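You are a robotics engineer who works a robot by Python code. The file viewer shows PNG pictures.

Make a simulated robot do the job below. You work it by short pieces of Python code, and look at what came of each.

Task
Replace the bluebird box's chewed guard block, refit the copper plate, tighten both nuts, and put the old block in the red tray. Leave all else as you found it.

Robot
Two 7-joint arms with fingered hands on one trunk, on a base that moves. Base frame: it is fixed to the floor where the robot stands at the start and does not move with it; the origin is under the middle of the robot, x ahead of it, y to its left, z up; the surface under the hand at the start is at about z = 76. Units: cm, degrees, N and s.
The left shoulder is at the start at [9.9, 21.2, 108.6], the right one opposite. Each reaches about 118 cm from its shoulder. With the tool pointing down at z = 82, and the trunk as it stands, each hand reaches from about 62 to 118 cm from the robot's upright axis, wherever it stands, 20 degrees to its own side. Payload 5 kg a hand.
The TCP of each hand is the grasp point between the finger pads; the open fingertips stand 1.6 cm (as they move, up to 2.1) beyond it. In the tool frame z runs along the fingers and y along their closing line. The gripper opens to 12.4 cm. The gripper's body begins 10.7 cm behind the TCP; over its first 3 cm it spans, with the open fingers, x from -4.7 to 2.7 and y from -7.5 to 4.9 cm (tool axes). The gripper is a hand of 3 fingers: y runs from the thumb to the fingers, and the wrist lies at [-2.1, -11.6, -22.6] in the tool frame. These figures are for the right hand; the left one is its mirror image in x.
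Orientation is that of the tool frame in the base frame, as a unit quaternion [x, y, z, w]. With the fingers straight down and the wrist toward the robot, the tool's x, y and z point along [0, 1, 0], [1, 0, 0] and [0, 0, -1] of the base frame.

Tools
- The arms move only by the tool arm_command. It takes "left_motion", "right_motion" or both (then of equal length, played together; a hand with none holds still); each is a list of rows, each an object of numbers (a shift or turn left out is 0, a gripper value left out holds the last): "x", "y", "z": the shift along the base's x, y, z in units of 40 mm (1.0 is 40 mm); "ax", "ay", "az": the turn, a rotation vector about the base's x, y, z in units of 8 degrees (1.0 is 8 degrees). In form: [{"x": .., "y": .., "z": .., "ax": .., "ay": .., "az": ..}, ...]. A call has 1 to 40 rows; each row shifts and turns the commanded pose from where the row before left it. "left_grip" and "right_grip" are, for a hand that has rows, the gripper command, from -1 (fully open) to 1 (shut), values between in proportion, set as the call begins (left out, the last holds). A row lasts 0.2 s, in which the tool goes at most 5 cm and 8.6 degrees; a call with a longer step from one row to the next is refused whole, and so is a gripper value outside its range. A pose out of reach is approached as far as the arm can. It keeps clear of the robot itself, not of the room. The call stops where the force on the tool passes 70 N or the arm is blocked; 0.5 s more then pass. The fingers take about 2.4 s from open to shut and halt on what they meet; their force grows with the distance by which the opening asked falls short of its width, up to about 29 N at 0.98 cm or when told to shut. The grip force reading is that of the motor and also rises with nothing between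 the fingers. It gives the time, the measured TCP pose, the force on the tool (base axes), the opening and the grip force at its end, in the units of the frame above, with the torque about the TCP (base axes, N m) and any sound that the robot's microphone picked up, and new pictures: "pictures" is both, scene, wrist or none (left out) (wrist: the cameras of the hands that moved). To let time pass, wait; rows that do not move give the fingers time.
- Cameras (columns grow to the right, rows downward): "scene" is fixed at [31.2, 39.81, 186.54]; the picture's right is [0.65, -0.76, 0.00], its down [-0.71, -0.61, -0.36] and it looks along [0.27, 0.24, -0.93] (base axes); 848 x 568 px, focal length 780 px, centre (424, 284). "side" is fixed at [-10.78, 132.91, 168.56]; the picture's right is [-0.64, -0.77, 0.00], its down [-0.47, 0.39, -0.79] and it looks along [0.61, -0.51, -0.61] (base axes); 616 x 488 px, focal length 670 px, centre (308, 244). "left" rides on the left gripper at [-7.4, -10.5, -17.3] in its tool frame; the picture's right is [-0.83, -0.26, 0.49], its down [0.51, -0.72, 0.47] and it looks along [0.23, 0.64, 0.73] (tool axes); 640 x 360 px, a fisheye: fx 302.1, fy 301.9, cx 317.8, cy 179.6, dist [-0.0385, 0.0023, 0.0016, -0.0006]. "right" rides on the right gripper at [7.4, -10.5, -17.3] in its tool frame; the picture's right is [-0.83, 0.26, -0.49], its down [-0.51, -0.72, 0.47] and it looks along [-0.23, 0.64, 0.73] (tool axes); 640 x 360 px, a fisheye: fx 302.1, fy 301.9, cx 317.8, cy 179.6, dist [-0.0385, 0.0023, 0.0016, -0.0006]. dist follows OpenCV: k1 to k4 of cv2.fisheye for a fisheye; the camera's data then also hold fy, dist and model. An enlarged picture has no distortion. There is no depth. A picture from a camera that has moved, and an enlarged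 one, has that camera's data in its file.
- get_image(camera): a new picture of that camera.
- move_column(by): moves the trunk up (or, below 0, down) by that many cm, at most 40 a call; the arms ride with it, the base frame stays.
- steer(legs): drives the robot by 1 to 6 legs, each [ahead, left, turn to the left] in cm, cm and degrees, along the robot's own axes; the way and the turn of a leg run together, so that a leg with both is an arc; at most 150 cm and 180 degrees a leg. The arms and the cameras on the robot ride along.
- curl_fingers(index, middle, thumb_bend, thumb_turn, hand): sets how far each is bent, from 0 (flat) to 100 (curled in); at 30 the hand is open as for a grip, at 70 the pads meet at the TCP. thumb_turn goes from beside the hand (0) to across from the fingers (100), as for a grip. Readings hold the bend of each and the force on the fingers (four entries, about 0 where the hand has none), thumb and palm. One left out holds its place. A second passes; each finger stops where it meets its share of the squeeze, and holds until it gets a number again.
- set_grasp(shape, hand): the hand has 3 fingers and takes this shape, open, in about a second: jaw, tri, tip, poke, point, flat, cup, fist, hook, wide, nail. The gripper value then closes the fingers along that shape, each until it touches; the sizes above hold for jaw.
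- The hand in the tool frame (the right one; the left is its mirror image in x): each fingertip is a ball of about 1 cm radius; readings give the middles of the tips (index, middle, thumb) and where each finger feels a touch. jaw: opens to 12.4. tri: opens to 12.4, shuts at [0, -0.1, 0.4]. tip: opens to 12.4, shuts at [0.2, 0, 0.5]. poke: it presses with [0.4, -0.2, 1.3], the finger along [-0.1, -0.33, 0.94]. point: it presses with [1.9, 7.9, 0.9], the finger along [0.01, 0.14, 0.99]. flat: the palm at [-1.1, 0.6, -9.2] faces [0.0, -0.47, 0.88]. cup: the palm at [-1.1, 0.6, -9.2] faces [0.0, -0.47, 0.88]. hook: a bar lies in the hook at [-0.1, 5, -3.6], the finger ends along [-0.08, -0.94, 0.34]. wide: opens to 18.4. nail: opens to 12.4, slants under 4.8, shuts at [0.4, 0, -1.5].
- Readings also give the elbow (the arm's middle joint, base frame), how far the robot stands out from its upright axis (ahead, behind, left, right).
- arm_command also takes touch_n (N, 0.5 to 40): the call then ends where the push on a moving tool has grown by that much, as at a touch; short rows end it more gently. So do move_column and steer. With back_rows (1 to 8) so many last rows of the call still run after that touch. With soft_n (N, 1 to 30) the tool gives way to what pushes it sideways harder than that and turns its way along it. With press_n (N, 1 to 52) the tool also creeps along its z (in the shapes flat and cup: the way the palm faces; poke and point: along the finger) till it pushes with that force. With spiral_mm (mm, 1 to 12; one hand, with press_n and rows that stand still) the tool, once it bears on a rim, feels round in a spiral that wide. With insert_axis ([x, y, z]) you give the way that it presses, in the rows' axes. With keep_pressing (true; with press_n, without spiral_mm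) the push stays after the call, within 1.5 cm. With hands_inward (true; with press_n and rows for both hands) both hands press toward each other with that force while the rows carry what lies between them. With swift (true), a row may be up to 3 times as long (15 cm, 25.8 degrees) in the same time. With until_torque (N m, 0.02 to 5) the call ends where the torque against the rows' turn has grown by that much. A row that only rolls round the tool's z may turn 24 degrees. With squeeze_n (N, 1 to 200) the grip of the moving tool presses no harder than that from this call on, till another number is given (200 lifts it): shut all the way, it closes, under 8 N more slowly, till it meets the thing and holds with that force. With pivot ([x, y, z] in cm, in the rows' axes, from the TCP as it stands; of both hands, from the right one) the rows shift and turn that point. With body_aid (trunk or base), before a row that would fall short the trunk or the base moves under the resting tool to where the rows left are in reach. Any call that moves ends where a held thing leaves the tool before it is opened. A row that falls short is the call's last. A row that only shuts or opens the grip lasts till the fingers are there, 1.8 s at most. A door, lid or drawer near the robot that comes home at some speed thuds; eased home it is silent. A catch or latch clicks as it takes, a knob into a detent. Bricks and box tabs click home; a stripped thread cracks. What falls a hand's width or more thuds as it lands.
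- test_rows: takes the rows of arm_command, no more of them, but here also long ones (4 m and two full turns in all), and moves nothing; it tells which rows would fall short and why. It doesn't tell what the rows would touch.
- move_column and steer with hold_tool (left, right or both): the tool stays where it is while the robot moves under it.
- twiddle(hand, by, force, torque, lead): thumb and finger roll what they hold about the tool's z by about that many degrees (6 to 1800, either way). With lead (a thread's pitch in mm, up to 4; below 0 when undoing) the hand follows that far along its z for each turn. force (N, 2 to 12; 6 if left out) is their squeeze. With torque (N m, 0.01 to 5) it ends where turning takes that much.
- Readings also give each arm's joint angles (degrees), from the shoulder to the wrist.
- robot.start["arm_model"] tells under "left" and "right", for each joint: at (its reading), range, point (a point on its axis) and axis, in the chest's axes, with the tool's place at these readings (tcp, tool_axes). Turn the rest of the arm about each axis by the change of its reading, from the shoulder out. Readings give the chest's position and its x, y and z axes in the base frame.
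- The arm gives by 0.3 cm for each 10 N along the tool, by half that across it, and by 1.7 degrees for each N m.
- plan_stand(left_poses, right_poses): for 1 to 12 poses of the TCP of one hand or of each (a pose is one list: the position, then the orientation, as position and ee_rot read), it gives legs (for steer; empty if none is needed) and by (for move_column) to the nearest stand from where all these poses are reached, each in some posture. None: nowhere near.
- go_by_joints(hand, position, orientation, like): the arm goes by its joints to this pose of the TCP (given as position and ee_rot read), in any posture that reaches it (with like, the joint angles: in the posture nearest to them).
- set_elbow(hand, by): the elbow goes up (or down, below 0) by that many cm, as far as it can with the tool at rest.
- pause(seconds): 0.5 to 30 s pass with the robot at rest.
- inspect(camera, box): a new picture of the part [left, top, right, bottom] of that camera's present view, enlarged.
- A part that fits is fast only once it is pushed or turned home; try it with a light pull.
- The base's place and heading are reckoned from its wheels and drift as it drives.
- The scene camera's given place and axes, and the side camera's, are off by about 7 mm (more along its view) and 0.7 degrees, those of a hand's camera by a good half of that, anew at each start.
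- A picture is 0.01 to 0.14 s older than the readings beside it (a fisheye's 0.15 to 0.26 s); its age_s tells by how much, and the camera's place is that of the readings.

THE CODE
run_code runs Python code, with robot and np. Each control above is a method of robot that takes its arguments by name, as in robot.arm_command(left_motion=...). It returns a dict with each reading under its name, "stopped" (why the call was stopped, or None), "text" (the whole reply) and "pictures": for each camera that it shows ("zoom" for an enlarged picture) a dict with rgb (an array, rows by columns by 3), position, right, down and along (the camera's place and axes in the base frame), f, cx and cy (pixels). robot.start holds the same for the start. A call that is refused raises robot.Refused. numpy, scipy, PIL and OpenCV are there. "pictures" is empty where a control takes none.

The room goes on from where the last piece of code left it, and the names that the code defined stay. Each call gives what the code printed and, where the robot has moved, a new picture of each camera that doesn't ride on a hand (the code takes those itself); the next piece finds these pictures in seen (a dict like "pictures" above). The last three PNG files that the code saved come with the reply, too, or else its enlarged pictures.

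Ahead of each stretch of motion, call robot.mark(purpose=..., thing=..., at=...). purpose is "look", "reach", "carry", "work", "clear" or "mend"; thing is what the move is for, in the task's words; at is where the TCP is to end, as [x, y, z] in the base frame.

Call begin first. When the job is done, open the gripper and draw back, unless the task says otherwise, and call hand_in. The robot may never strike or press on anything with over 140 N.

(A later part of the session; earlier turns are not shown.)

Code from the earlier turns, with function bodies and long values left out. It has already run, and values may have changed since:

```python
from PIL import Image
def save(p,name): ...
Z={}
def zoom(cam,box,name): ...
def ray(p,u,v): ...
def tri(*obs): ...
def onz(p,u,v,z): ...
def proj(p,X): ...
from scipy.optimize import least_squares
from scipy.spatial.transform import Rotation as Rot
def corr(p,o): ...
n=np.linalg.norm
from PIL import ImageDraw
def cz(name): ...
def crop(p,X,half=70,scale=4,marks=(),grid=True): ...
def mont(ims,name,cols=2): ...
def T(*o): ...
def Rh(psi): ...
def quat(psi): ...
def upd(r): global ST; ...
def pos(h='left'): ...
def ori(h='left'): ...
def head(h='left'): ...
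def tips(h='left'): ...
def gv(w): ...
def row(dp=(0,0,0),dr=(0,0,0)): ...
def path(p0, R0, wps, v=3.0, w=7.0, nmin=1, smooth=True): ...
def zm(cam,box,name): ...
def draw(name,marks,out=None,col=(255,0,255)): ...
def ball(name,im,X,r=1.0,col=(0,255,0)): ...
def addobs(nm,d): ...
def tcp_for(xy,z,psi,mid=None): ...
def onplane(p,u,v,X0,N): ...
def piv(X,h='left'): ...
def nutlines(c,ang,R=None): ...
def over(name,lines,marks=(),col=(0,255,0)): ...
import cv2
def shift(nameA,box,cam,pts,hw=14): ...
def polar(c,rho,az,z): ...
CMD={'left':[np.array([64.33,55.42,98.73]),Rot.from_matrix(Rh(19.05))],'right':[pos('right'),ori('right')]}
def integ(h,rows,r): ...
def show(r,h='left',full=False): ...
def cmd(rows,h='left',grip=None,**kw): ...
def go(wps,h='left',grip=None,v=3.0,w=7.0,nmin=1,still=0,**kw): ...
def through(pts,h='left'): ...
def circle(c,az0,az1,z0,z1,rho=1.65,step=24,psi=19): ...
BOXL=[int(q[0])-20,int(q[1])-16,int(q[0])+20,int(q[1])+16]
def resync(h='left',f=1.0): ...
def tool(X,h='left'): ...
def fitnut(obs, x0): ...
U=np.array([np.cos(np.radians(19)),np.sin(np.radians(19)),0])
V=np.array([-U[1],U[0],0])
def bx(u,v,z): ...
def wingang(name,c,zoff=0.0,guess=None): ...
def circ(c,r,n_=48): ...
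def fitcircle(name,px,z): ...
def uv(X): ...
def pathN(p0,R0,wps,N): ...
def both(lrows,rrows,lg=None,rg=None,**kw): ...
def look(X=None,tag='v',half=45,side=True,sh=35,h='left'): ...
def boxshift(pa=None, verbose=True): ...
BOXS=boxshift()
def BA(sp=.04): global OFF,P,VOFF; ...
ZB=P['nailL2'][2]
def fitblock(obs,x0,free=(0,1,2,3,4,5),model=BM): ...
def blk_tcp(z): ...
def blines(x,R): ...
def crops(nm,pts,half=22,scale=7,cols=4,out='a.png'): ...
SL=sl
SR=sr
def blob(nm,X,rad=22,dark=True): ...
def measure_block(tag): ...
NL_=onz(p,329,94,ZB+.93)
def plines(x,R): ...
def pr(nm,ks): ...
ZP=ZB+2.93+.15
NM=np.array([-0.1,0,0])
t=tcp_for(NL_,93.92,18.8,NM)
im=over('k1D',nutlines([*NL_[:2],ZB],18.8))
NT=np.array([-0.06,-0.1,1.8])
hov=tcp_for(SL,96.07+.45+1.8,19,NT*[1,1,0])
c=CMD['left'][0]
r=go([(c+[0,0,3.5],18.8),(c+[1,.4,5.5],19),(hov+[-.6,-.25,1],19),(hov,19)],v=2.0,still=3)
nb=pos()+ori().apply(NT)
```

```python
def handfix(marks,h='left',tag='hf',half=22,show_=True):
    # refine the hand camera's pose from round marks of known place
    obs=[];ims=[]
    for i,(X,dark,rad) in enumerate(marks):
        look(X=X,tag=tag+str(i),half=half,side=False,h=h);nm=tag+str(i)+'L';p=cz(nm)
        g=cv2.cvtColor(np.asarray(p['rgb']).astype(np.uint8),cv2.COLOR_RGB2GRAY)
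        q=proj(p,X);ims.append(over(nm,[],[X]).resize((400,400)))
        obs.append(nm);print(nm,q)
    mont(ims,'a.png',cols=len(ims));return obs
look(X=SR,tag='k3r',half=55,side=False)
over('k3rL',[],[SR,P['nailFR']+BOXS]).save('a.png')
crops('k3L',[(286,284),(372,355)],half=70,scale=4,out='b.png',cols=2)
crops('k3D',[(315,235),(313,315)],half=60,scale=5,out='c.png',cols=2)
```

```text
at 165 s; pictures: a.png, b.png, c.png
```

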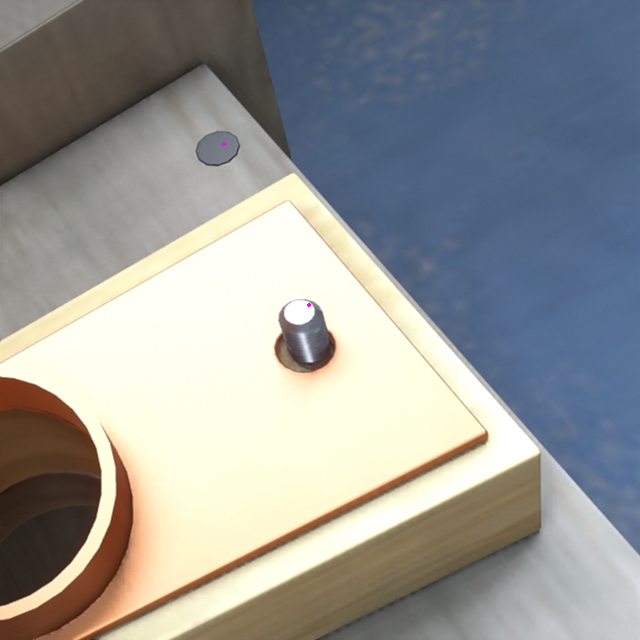

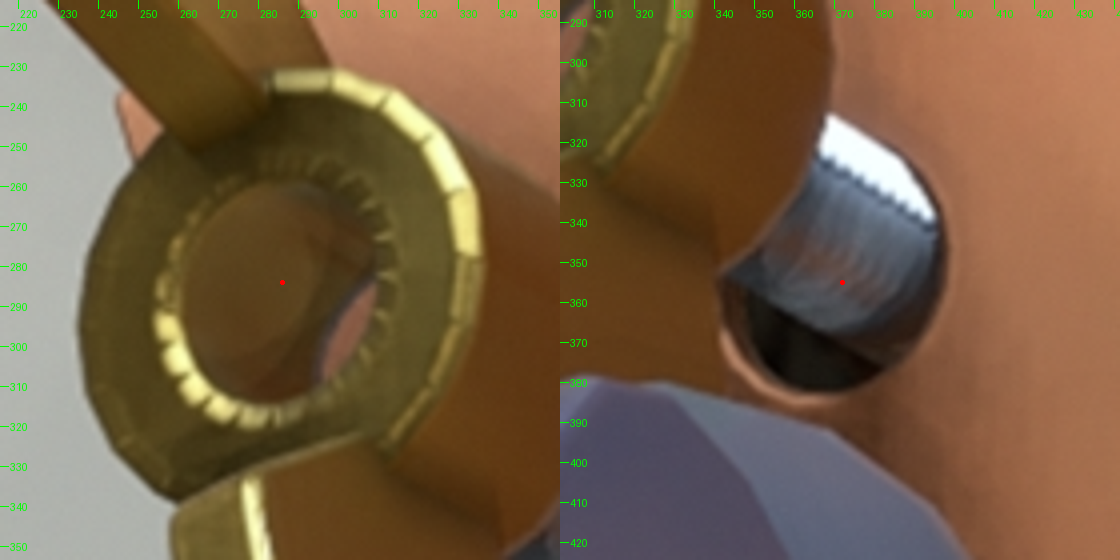

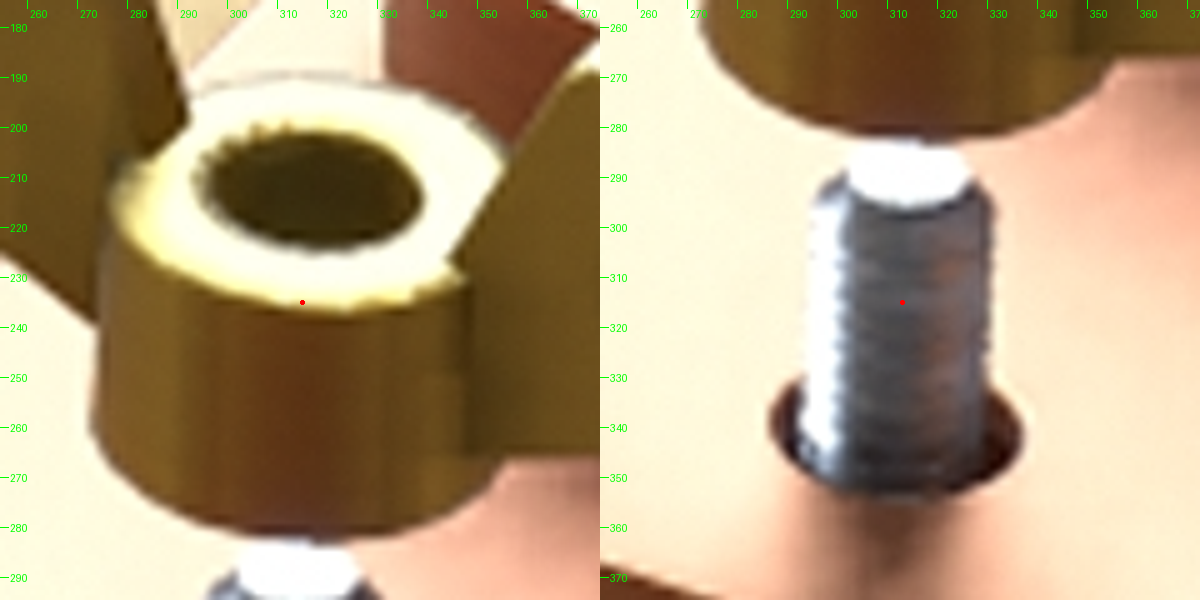

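```python
def fixview(obs,h='left',lines=()):
    def res(o):
        r=[]
        for nm,X,u,v in obs: r+=list((proj(corr(Z[nm],OFF[h]+o),X)-[u,v])/1.5)
        for nm,X,a,b in lines:
            q=proj(corr(Z[nm],OFF[h]+o),X);a=np.array(a,float);d=np.array(b)-a;d/=n(d);r.append((d[0]*(q-a)[1]-d[1]*(q-a)[0])/2)
        return np.r_[r,o/np.array([.1,.1,.1,.25,.25,.25])]
    s=least_squares(res,np.zeros(6));print('view fix',s.x,s.fun[:-6]);return s.x
o=fixview([('k3rL',SR,298,311),('k3rL',P['nailFR']+BOXS,218,148)],lines=[('k3L',SL-[0,0,.6],(355,333),(378,349))])
top,e=tri((corr(Z['k3L'],OFF['left']+o),284.5,286),(cz('k3D'),316.3,212.5));print(top,e)
print('stud in side',proj(cz('k3D'),SL),'vs 314,289')
d=top-SL;print('top-stud u,v,z',d@U,d@V,d[2])
for z in(.85,.9): print(z,'base centre in side if upright',proj(cz('k3D'),top-[0,0,z]),'hand',proj(corr(Z['k3L'],OFF['left']+o),top-[0,0,z]))
Zk=dict(Z['k3L']);pk=corr(Z['k3L'],OFF['left']+o)
im=Image.fromarray(Z['k3L']['rgb']);dr=ImageDraw.Draw(im)
for L in(circ(top,.64),circ(top-[0,0,.88],.66)): dr.line([tuple(proj(pk,x_)) for x_ in L],fill=(0,255,0))
im2=over('k3D',[circ(top,.64),circ(top-[0,0,.88],.66)],[SL])
mont([im.crop((200,200,440,420)).resize((720,660)),im2.crop((220,160,420,360)).resize((660,660))],'a.png')
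```

```text
view fix [ 0.12 -0.06  0.01  0.04  0.06 -0.08] [ 0.74 -0.14 -0.91  0.41 -0.42]
[66.53 54.67 97.51] [0.0, 0.0]
stud in side [313.95 289.64] vs 314,289
top-stud u,v,z 0.03559630572235664 -0.01772062762050873 1.437244826164843
0.85 base centre in side if upright [314.11 257.62] hand [318.91 307.05]
0.9 base centre in side if upright [313.97 260.26] hand [320.89 308.27]
at 165 s; pictures: a.png
```

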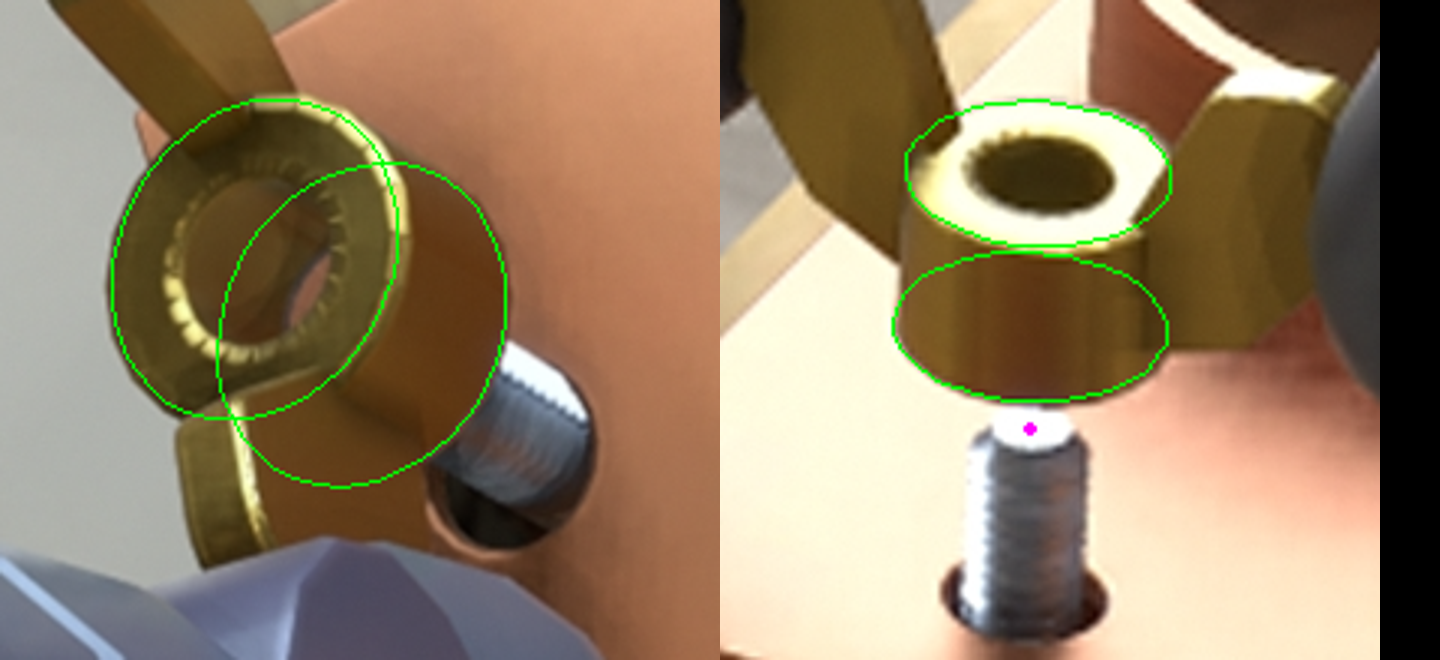

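```python
z0=pos()[2]
r=cmd([row(dp=(-.015,0,-.2))]*2+[row(dp=(0,0,-.1))]*10,touch_n=2)
print('went',z0-pos()[2])
look(X=SL+[0,0,.8],tag='k4',half=50,sh=20)
over('k4D',[circ([*SL[:2],ZP+.4+.9],.64),circ([*SL[:2],ZP+.4],.66)]).save('k4D.png')
```

```text
t 168.1 stop stopped in row 12 (left hand): the force on the tool changed by as much as was asked; the commanded pose now lies on the row's line, as far along as the tool got pos [66.53 54.83 97.29] head 18.6 F [-0.3, 0.2, 1.6] mF None T [-0.01, 0.02, 0.03] w 3.24 g 7.2 ff [7.1, 0.0, 0.0, 0.0, 7.0, 0.0] touch [[-0.06, 1.61, 0.57], None, [0.01, -1.83, 0.37]]
    ["stopped in row 12 (left hand): the force on the tool changed by as much as was asked; the commanded pose now lies on the row's line, as far along as the tool got"]
went 0.9499999999999886
at 168 s; pictures: scene, side, k4L.png, k4D.png
```

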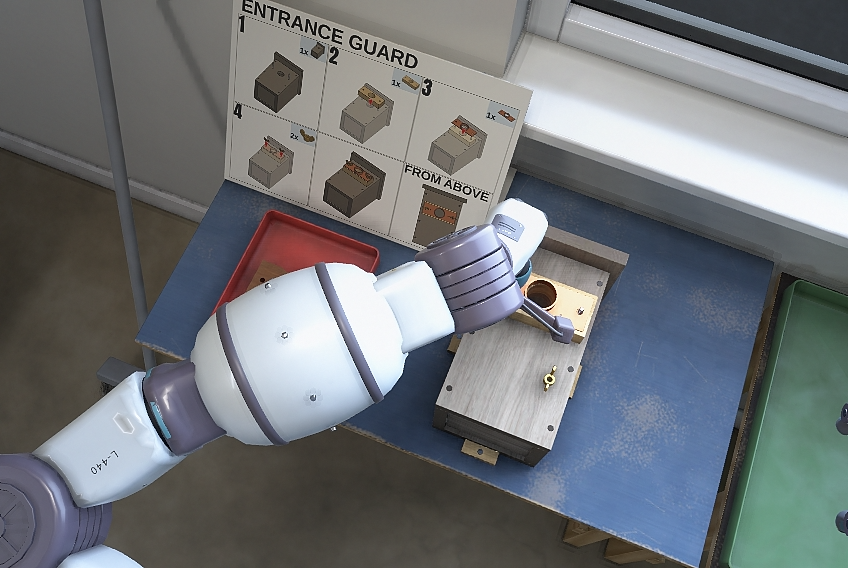

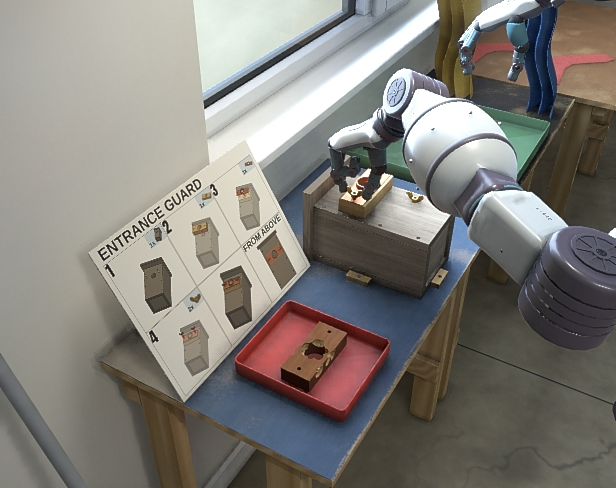

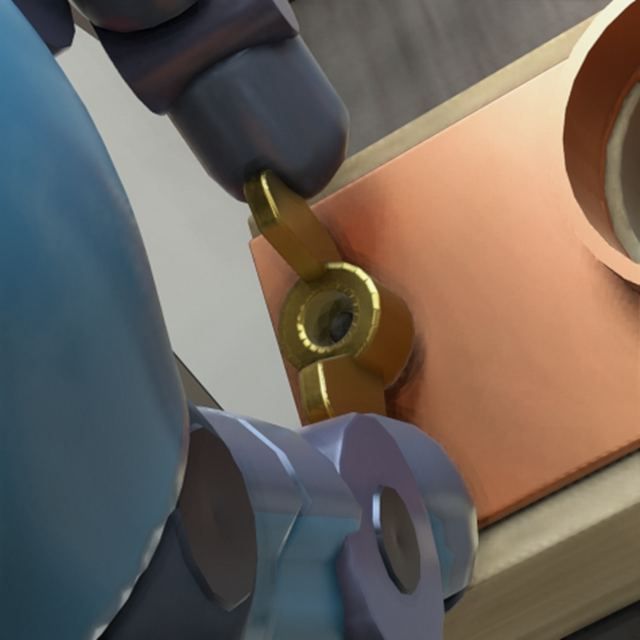

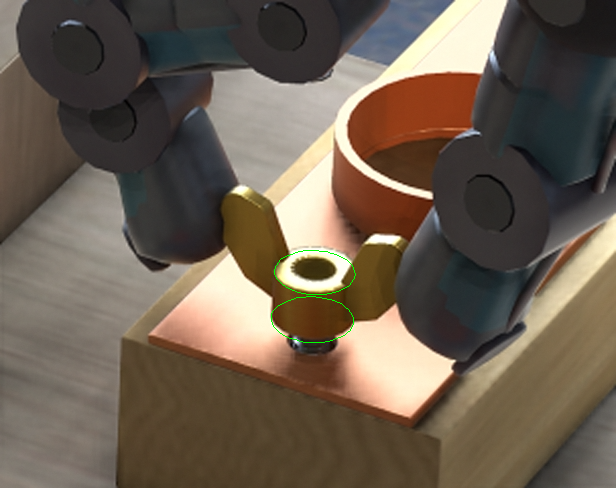

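```python
def about(C,dpsi,N,dz=0,h='left'):
    p0=CMD[h][0].copy();rows=[];pp=p0
    for k in range(1,N+1):
        q=np.array(C)+Rot.from_euler('z',dpsi*k/N,degrees=True).apply(p0-C);q[2]=p0[2]+dz*k/N
        rows.append(row(q-pp,(0,0,dpsi/N)));pp=q
    return rows
C=CMD['left'][0]+Rh(head())@np.array([-0.03,-0.11,0])
robot.mark(purpose='work',thing='left wing nut',at=list(pos()))
r=cmd(about(C,-54,9,dz=-.03)+[row()]*2,until_torque=.15)
look(X=SL+[0,0,.8],tag='k5',half=50,sh=20)
over('k5D',[circ([*SL[:2],ZP+.4+.9],.64),circ([*SL[:2],ZP+.4],.66)]).save('k5D.png')
```

```text
t 170.3 stop None pos [66.54 54.8  97.32] head -35.4 F [-1.8, -0.7, 0.0] mF [-2.53, -0.36, 0.21] T [0.01, 0.04, 0.01] w 3.25 g 6.7 ff [5.9, 0.1, 0.0, 0.0, 7.5, 0.0] touch [[-0.14, 1.53, 0.56], None, [-0.08, -1.88, 0.47]]
    err [-0.    0.07  0.06] [ 0.02 -0.43 -0.03]
at 170 s; pictures: scene, side, k5L.png, k5D.png
```

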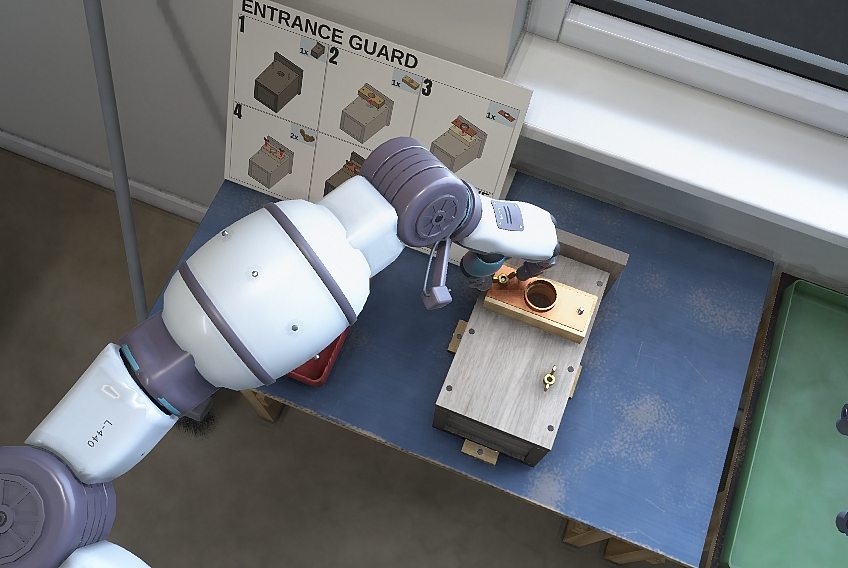

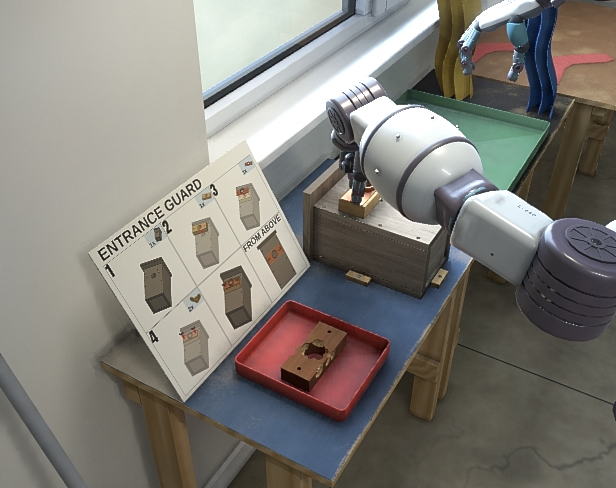

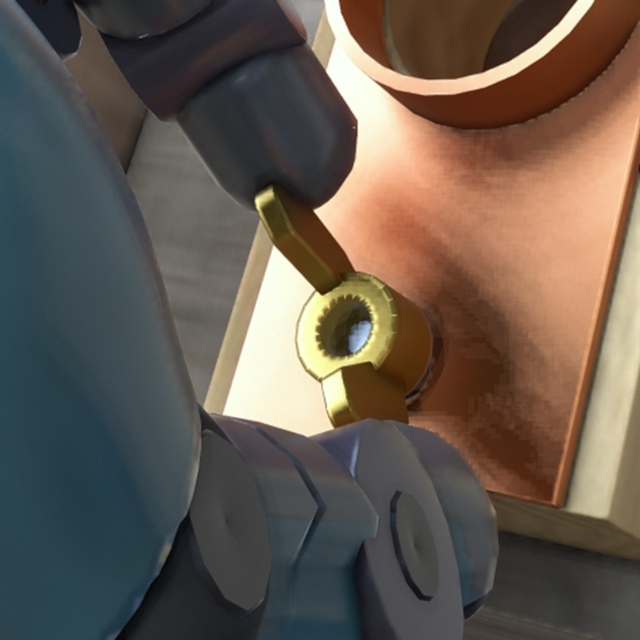

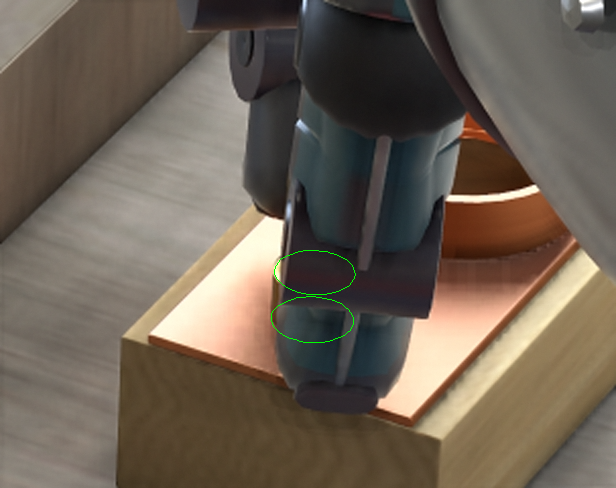

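```python
r=cmd([row()]*2,grip=gv(4.4))
print(r['left_fingertips'])
rows=about(C,54.4,8,dz=.3)
r=cmd(rows);
IDX=np.array([r['left_fingertips'][0][0],r['left_fingertips'][0][1],0]);print(IDX)
zm('side',BOXL,'m0')
SLc=SL+[0.04,0.08,0]
pts=[tcp_for(polar(SLc,2.4,19,0),97.6,19,IDX),tcp_for(polar(SLc,1.75,14,0),97.6,19,IDX)]+circle(SLc,14,-46,97.6,97.6,rho=1.7,step=15)+circle(SLc,-46,-360+45-360,97.6,97.45,rho=1.7,step=28)
r=cmd(through(pts)+[row()])
zm('side',BOXL,'m1')
mont([over(k,[circ([*SL[:2],ZP+.4+.9],.64),circ([*SL[:2],ZP+.4],.66)]) for k in('m0','m1')],'a.png')
```

```text
t 171.8 stop None pos [66.7  54.71 97.36] head -35.1 F [0.0, -1.2, 0.4] mF [-0.83, -0.28, 0.23] T [0.02, -0.01, -0.03] w 4.45 g 0.0 ff [0.1, 0.0, 0.0, 0.0, 0.0, 0.0] touch None
    err [ 0.16 -0.02  0.1 ] [-0.03 -0.33  0.23]
[[-0.05, 3.07, 0.48], [1.17, -0.38, -6.04], [-0.03, -3.29, 0.39]]
t 173.9 stop None pos [66.64 54.73 97.65] head 19.4 F [0.5, -0.1, -0.4] mF None T [0.01, 0.04, 0.02] w 4.43 g 0.1 ff [0.0, 0.0, 0.0, 0.0, 0.1, 0.0] touch None
    err [ 0.11 -0.1   0.09] [-0.04 -0.25  0.33]
[-0.05  3.07  0.  ]
t 180.3 stop None pos [64.85 54.83 97.42] head 19.2 F [0.5, 1.7, 0.3] mF None T [-0.01, -0.02, -0.01] w 4.83 g 0.0 ff [1.3, 0.0, 0.0, 0.0, 0.0, 0.1] touch [[-0.64, 3.22, 0.56], None, None]
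    err [ 0.04 -0.17 -0.03] [ 0.06 -0.32  0.17]
at 180 s; pictures: scene, side, m0.png, m1.png, a.png
```

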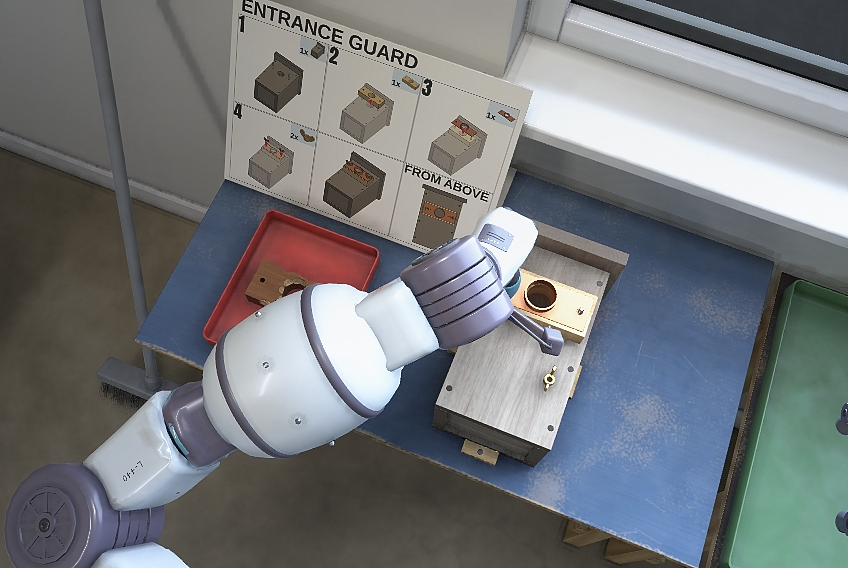

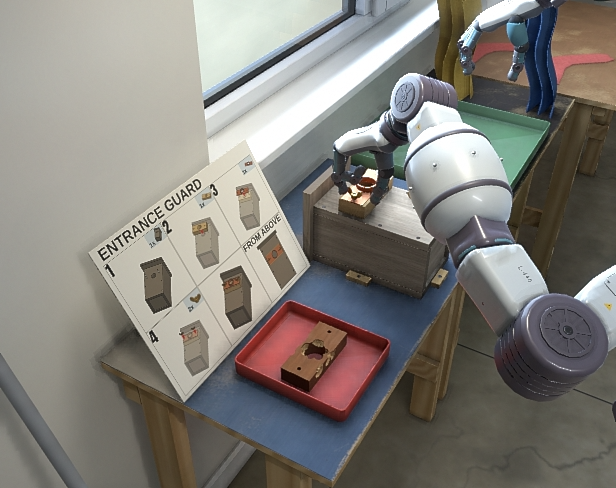

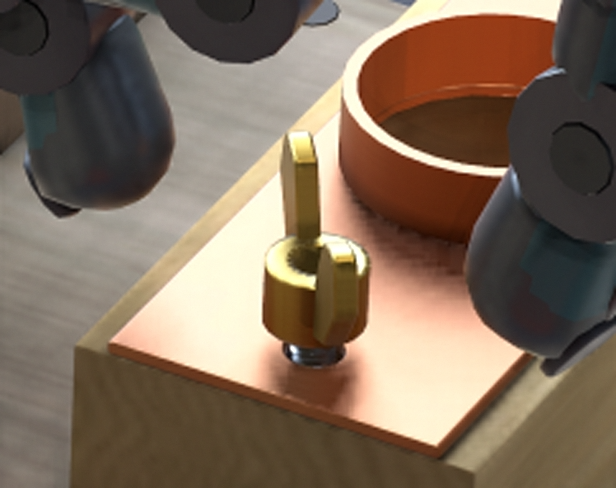

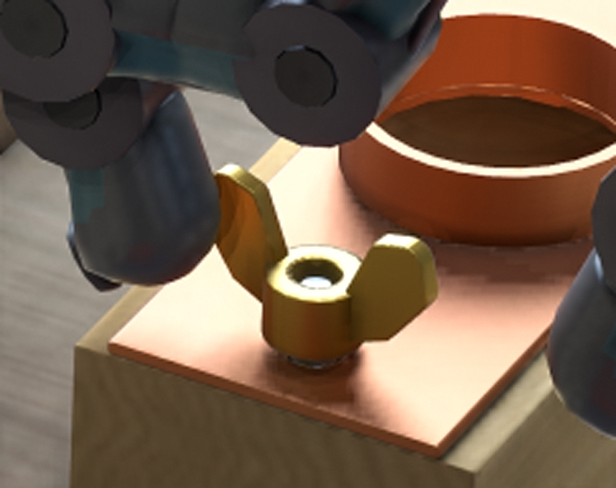

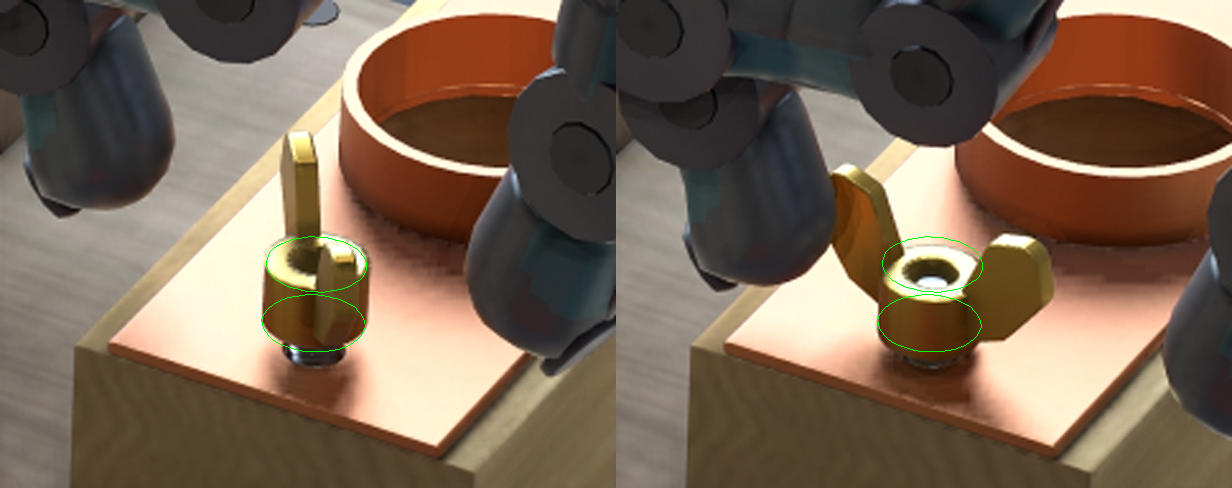

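```python
r=cmd(through(circle(SLc,45,45-540,97.45,97.32,rho=1.7,step=30)))
r=cmd(through(circle(SLc,225,225-480,97.32,97.25,rho=1.7,step=15)),touch_n=5)
def idxaz(c):
    d=tips()[0]-c;return np.degrees(np.arctan2(d[1],d[0])),n(d[:2]),tips()[0][2]
print(idxaz(SLc))
zm('side',BOXL,'m2');look(X=SL,tag='k6',half=50,side=False)
over('m2',[circ([*SL[:2],ZP+.9],.64),circ([*SL[:2],ZP],.66)]).save('m2.png')
```

```text
t 184.4 stop None pos [62.57 52.53 97.16] head 19.1 F [1.7, -1.6, 0.0] mF None T [0.01, 0.01, -0.07] w 4.42 g 0.1 ff [1.8, 0.0, 0.0, 0.0, 0.1, 0.0] touch [[0.67, 3.07, 0.31], None, None]
    err [ 0.17 -0.07 -0.16] [-0.01 -0.41  0.01]
t 188.7 stop stopped in row 19 (left hand): the force on the tool changed by as much as was asked; the commanded pose now lies on the row's line, as far along as the tool got pos [65.17 52.88 97.23] head 19.5 F [1.8, 3.4, -1.2] mF None T [0.04, 0.0, 0.05] w 4.52 g 0.1 ff [4.0, 0.0, 0.0, 0.1, 0.1, 0.0] touch [[-0.29, 2.44, 0.49], None, None]
    ["stopped in row 19 (left hand): the force on the tool changed by as much as was asked; the commanded pose now lies on the row's line, as far along as the tool got"]
(np.float64(-23.27157770992444), np.float64(1.9579161666739775), np.float64(96.66000000000001))
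at 189 s; pictures: scene, side, k6L.png, m2.png
```

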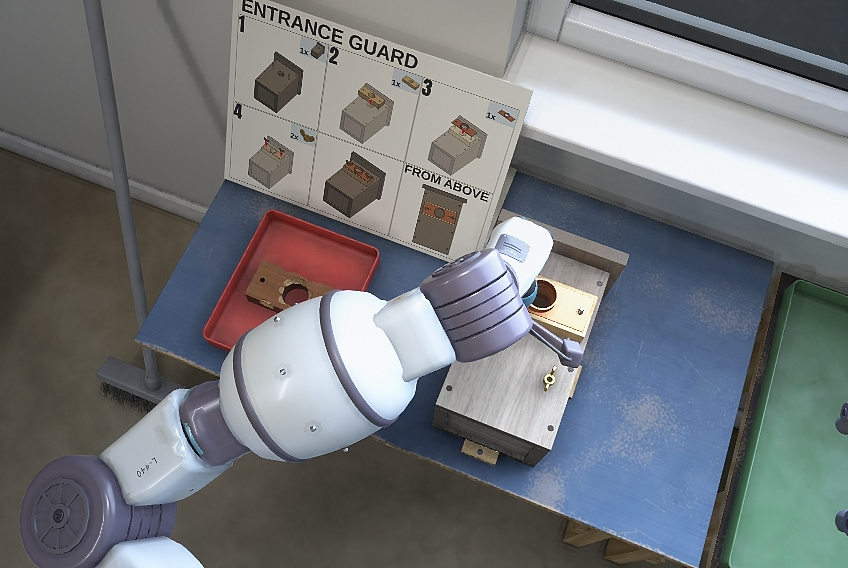

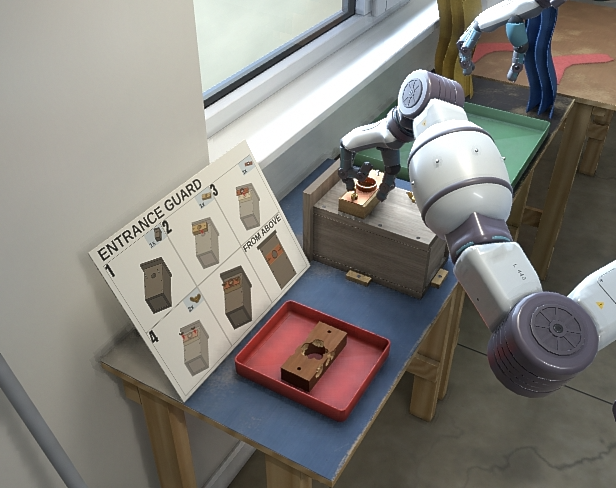

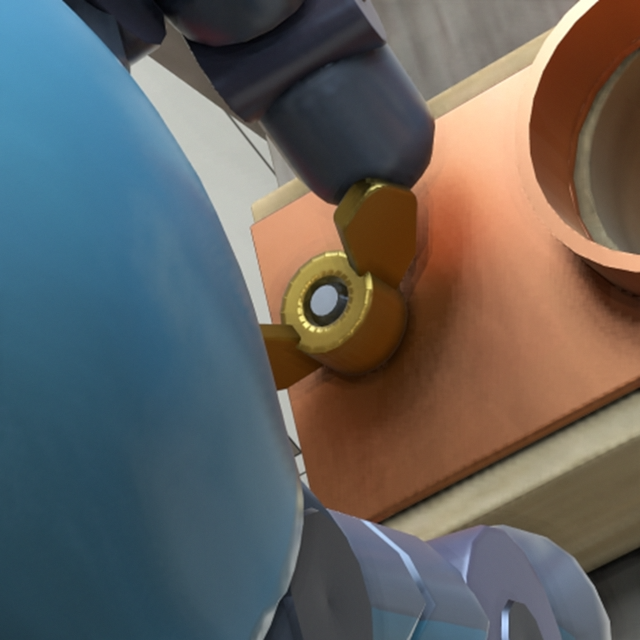

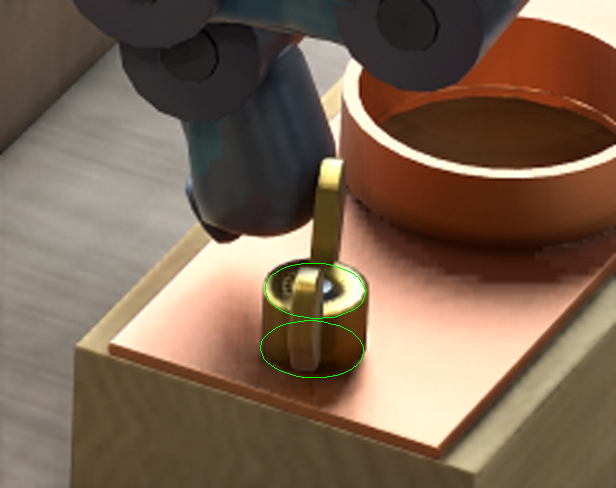

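```python
def wingang(nm,c,guess,span=40):
    # best angle of the wing model by brass mask overlap
    p=cz(nm);rgb=np.asarray(p['rgb']).astype(float);R_,G_,B_=rgb[...,0],rgb[...,1],rgb[...,2]
    m=((G_>.68*R_)&(B_<.62*G_)&(R_>40)).astype(np.uint8);best=[]
    for a in np.arange(guess-span,guess+span,1.):
        im=np.zeros_like(m)
        Ls=nutlines(c,a)[2:]
        for i in(0,2):
            pts=np.array([proj(p,x_) for L in Ls[i:i+2] for x_ in L]).astype(np.int32);cv2.fillConvexPoly(im,cv2.convexHull(pts),1)
        best.append(((m*im).sum()/im.sum(),a))
    return max(best)
print(wingang('m2',[*SL[:2],ZP],128))
wd=np.array([np.cos(np.radians(-52)),np.sin(np.radians(-52)),0]);nd=np.array([wd[1],-wd[0],0])
ims=[]
for k in range(4):
    r=cmd([row(dp=nd*.075-wd*.05)]*2+[row()]*2)
    zm('side',BOXL,'t%d'%k);print(wingang('t%d'%k,[*SL[:2],ZP],120),idxaz(SLc));ims.append(Image.fromarray(Z['t%d'%k]['rgb']))
    if r['left_finger forces'][0]>12: break
mont(ims,'a.png')
```

```text
(np.float64(0.6289554270159918), np.float64(131.0))
t 189.9 stop None pos [65.21 52.8  97.26] head 19.5 F [4.4, 3.7, 0.1] mF [4.63, 3.94, 0.5] T [0.0, -0.05, 0.09] w 4.51 g 0.1 ff [5.9, 0.0, 0.0, 0.1, 0.1, 0.0] touch [[-0.28, 2.43, 0.5], None, None]
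    err [ 0.22 -0.07  0.03] [0. 0. 0.]
(np.float64(0.659457858095097), np.float64(128.0)) (np.float64(-28.383292520878957), np.float64(1.8313819658834933), np.float64(96.72))
t 191.1 stop None pos [65.03 52.85 97.25] head 19.5 F [6.1, 3.2, -1.3] mF [6.25, 2.85, -0.58] T [0.04, -0.04, 0.02] w 4.66 g 0.1 ff [6.5, 0.0, 0.0, 0.0, 0.0, 0.1] touch [[-0.19, 2.51, 0.48], None, None]
    err [ 0.22 -0.    0.02] [ 0.09 -0.07  0.  ]
(np.float64(0.6593016912165849), np.float64(126.0)) (np.float64(-30.21896106430706), np.float64(1.7572909347394006), np.float64(96.71513734745142))
t 192.2 stop None pos [64.92 52.96 97.13] head 19.4 F [8.1, 2.8, -0.2] mF [7.25, 2.94, 0.52] T [0.01, -0.01, 0.0] w 4.45 g 0.1 ff [7.8, 0.0, 0.1, 0.0, 0.0, 0.0] touch [[-0.15, 2.55, 0.5], None, None]
    err [ 0.29  0.12 -0.1 ] [ 0.05 -0.32 -0.16]
(np.float64(0.5995111731843575), np.float64(121.0)) (np.float64(-27.017489683988316), np.float64(1.5714701580199537), np.float64(96.58777828447079))
t 193.4 stop None pos [64.81 52.78 97.26] head 19.4 F [7.8, 2.7, -0.3] mF [8.43, 2.97, 0.22] T [0.02, -0.05, 0.01] w 4.51 g 0.0 ff [9.2, 0.0, 0.0, 0.1, 0.1, 0.1] touch [[-0.03, 2.47, 0.53], None, None]
    err [ 0.36 -0.05  0.03] [ 0.05 -0.32 -0.16]
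(np.float64(0.5061599498851534), np.float64(116.0)) (np.float64(-34.719231106519565), np.float64(1.569399283547311), np.float64(96.7177782844708))
at 194 s; pictures: scene, side, t2.png, t3.png, a.png
```

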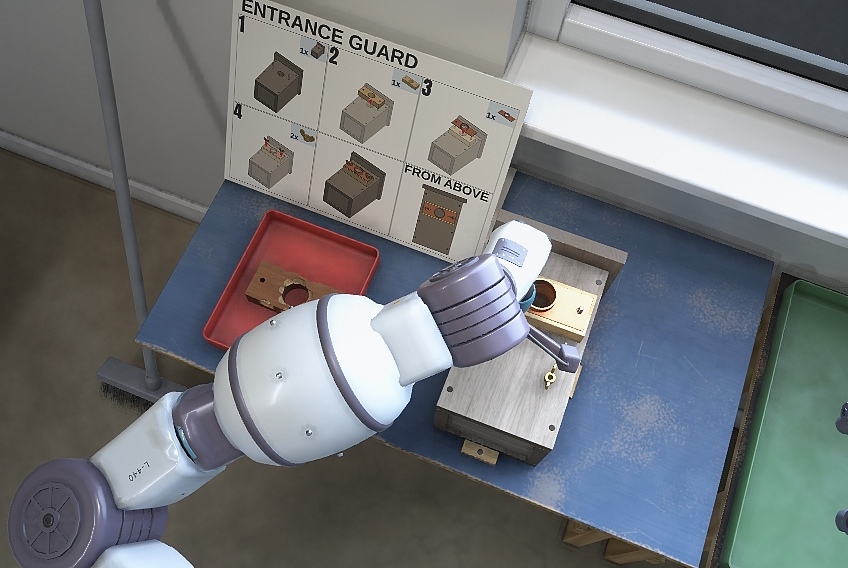

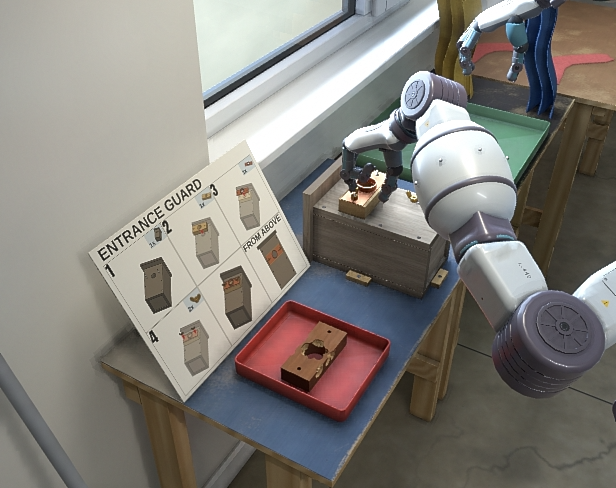

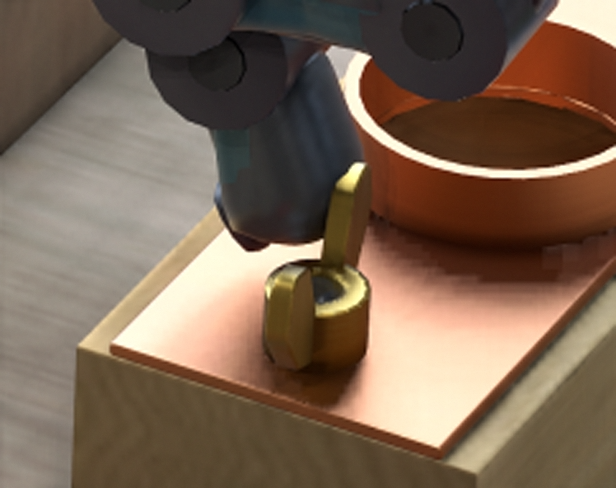

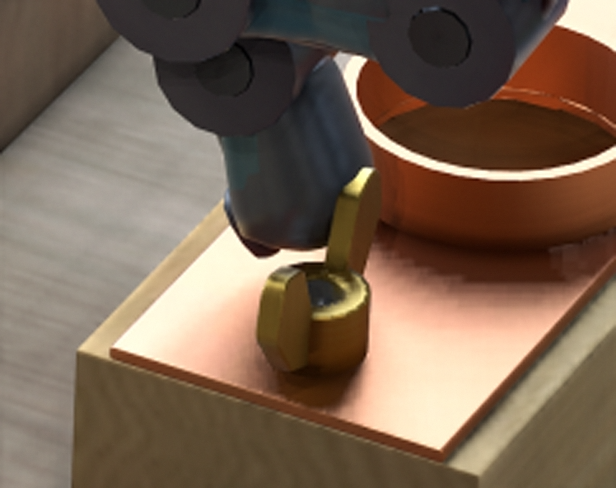

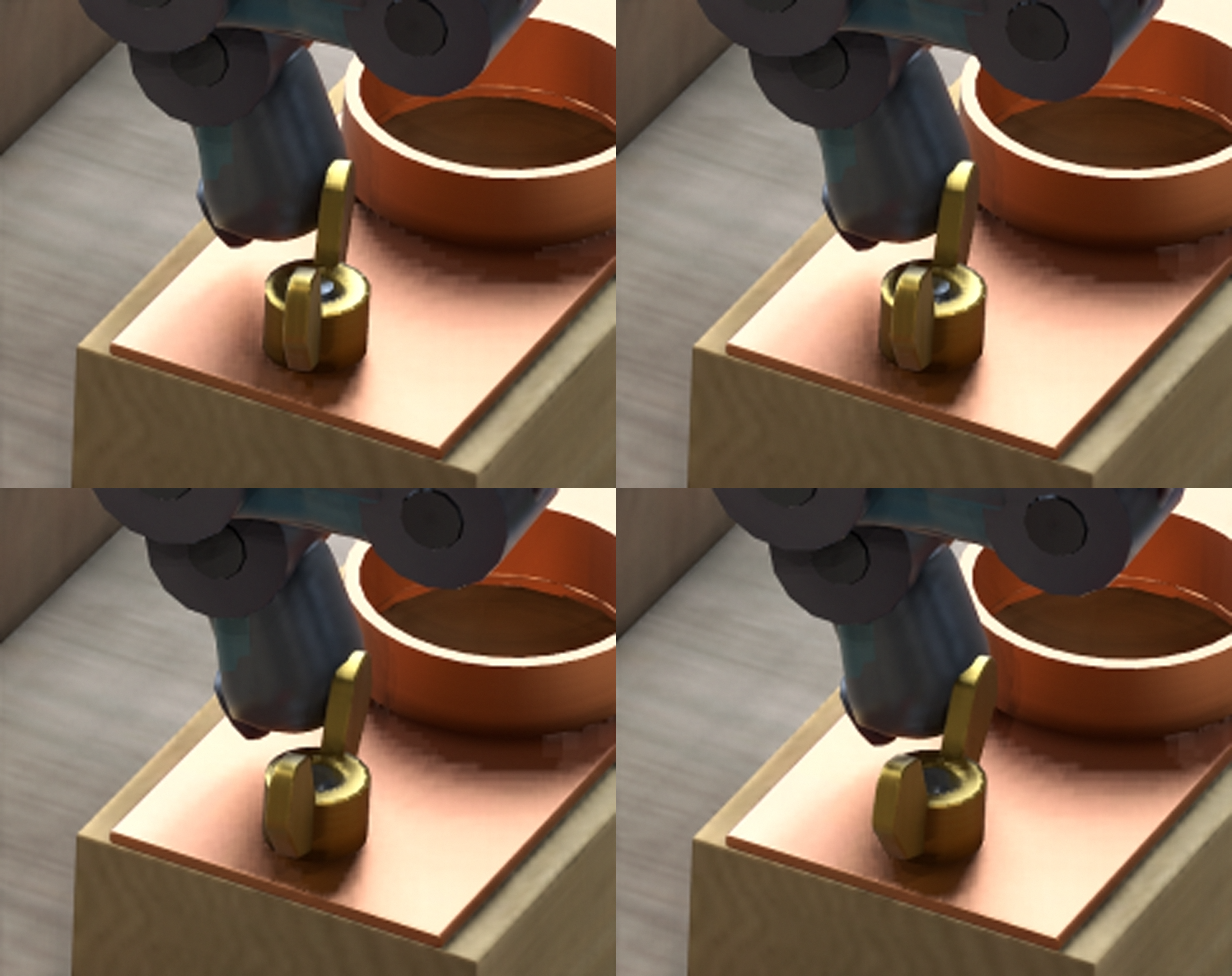

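```python
CMD['left'][0]=CMD['left'][0]+np.array([.05,0,0])
def idxpose(c,rho,az,z,psi): return (tcp_for(polar(c,rho,az,0),z,psi,IDX),psi)
r=go([idxpose(SLc,1.8,-22,97.3,17),idxpose(SLc,2.4,-22,97.33,0),idxpose(SLc,3.07,-22,97.33,-22)],v=.6,w=7.5,still=2)
print(boxshift())
look(X=SL,tag='k7',half=50,side=False)
over('k7L',nutlines([*SL[:2],ZP],110),[P[k]+BOXS for k in P if k.startswith('nail')]).save('a.png')
zm('scene',[470,230,620,360],'A5')
```

```text
t 196.4 stop None pos [66.53 54.68 97.39] head -22.6 F [-0.1, -0.3, 0.4] mF [-0.32, -0.43, 0.3] T [0.03, -0.01, 0.0] w 4.44 g 0.0 ff [0.1, 0.0, 0.0, 0.1, 0.1, 0.0] touch None
    err [-0.01 -0.12  0.06] [ 0.09  0.06 -0.59]
scene nailFR [0.02, 0.129] 0.92
scene nailL2 [-0.13, -0.157] 0.86
side nailFL [-0.201, 0.05] 0.91
side nailL2 [-0.127, -0.157] 0.99
[-0.11 -0.03  0.  ]
at 196 s; pictures: scene, side, k7L.png, a.png, A5.png
```

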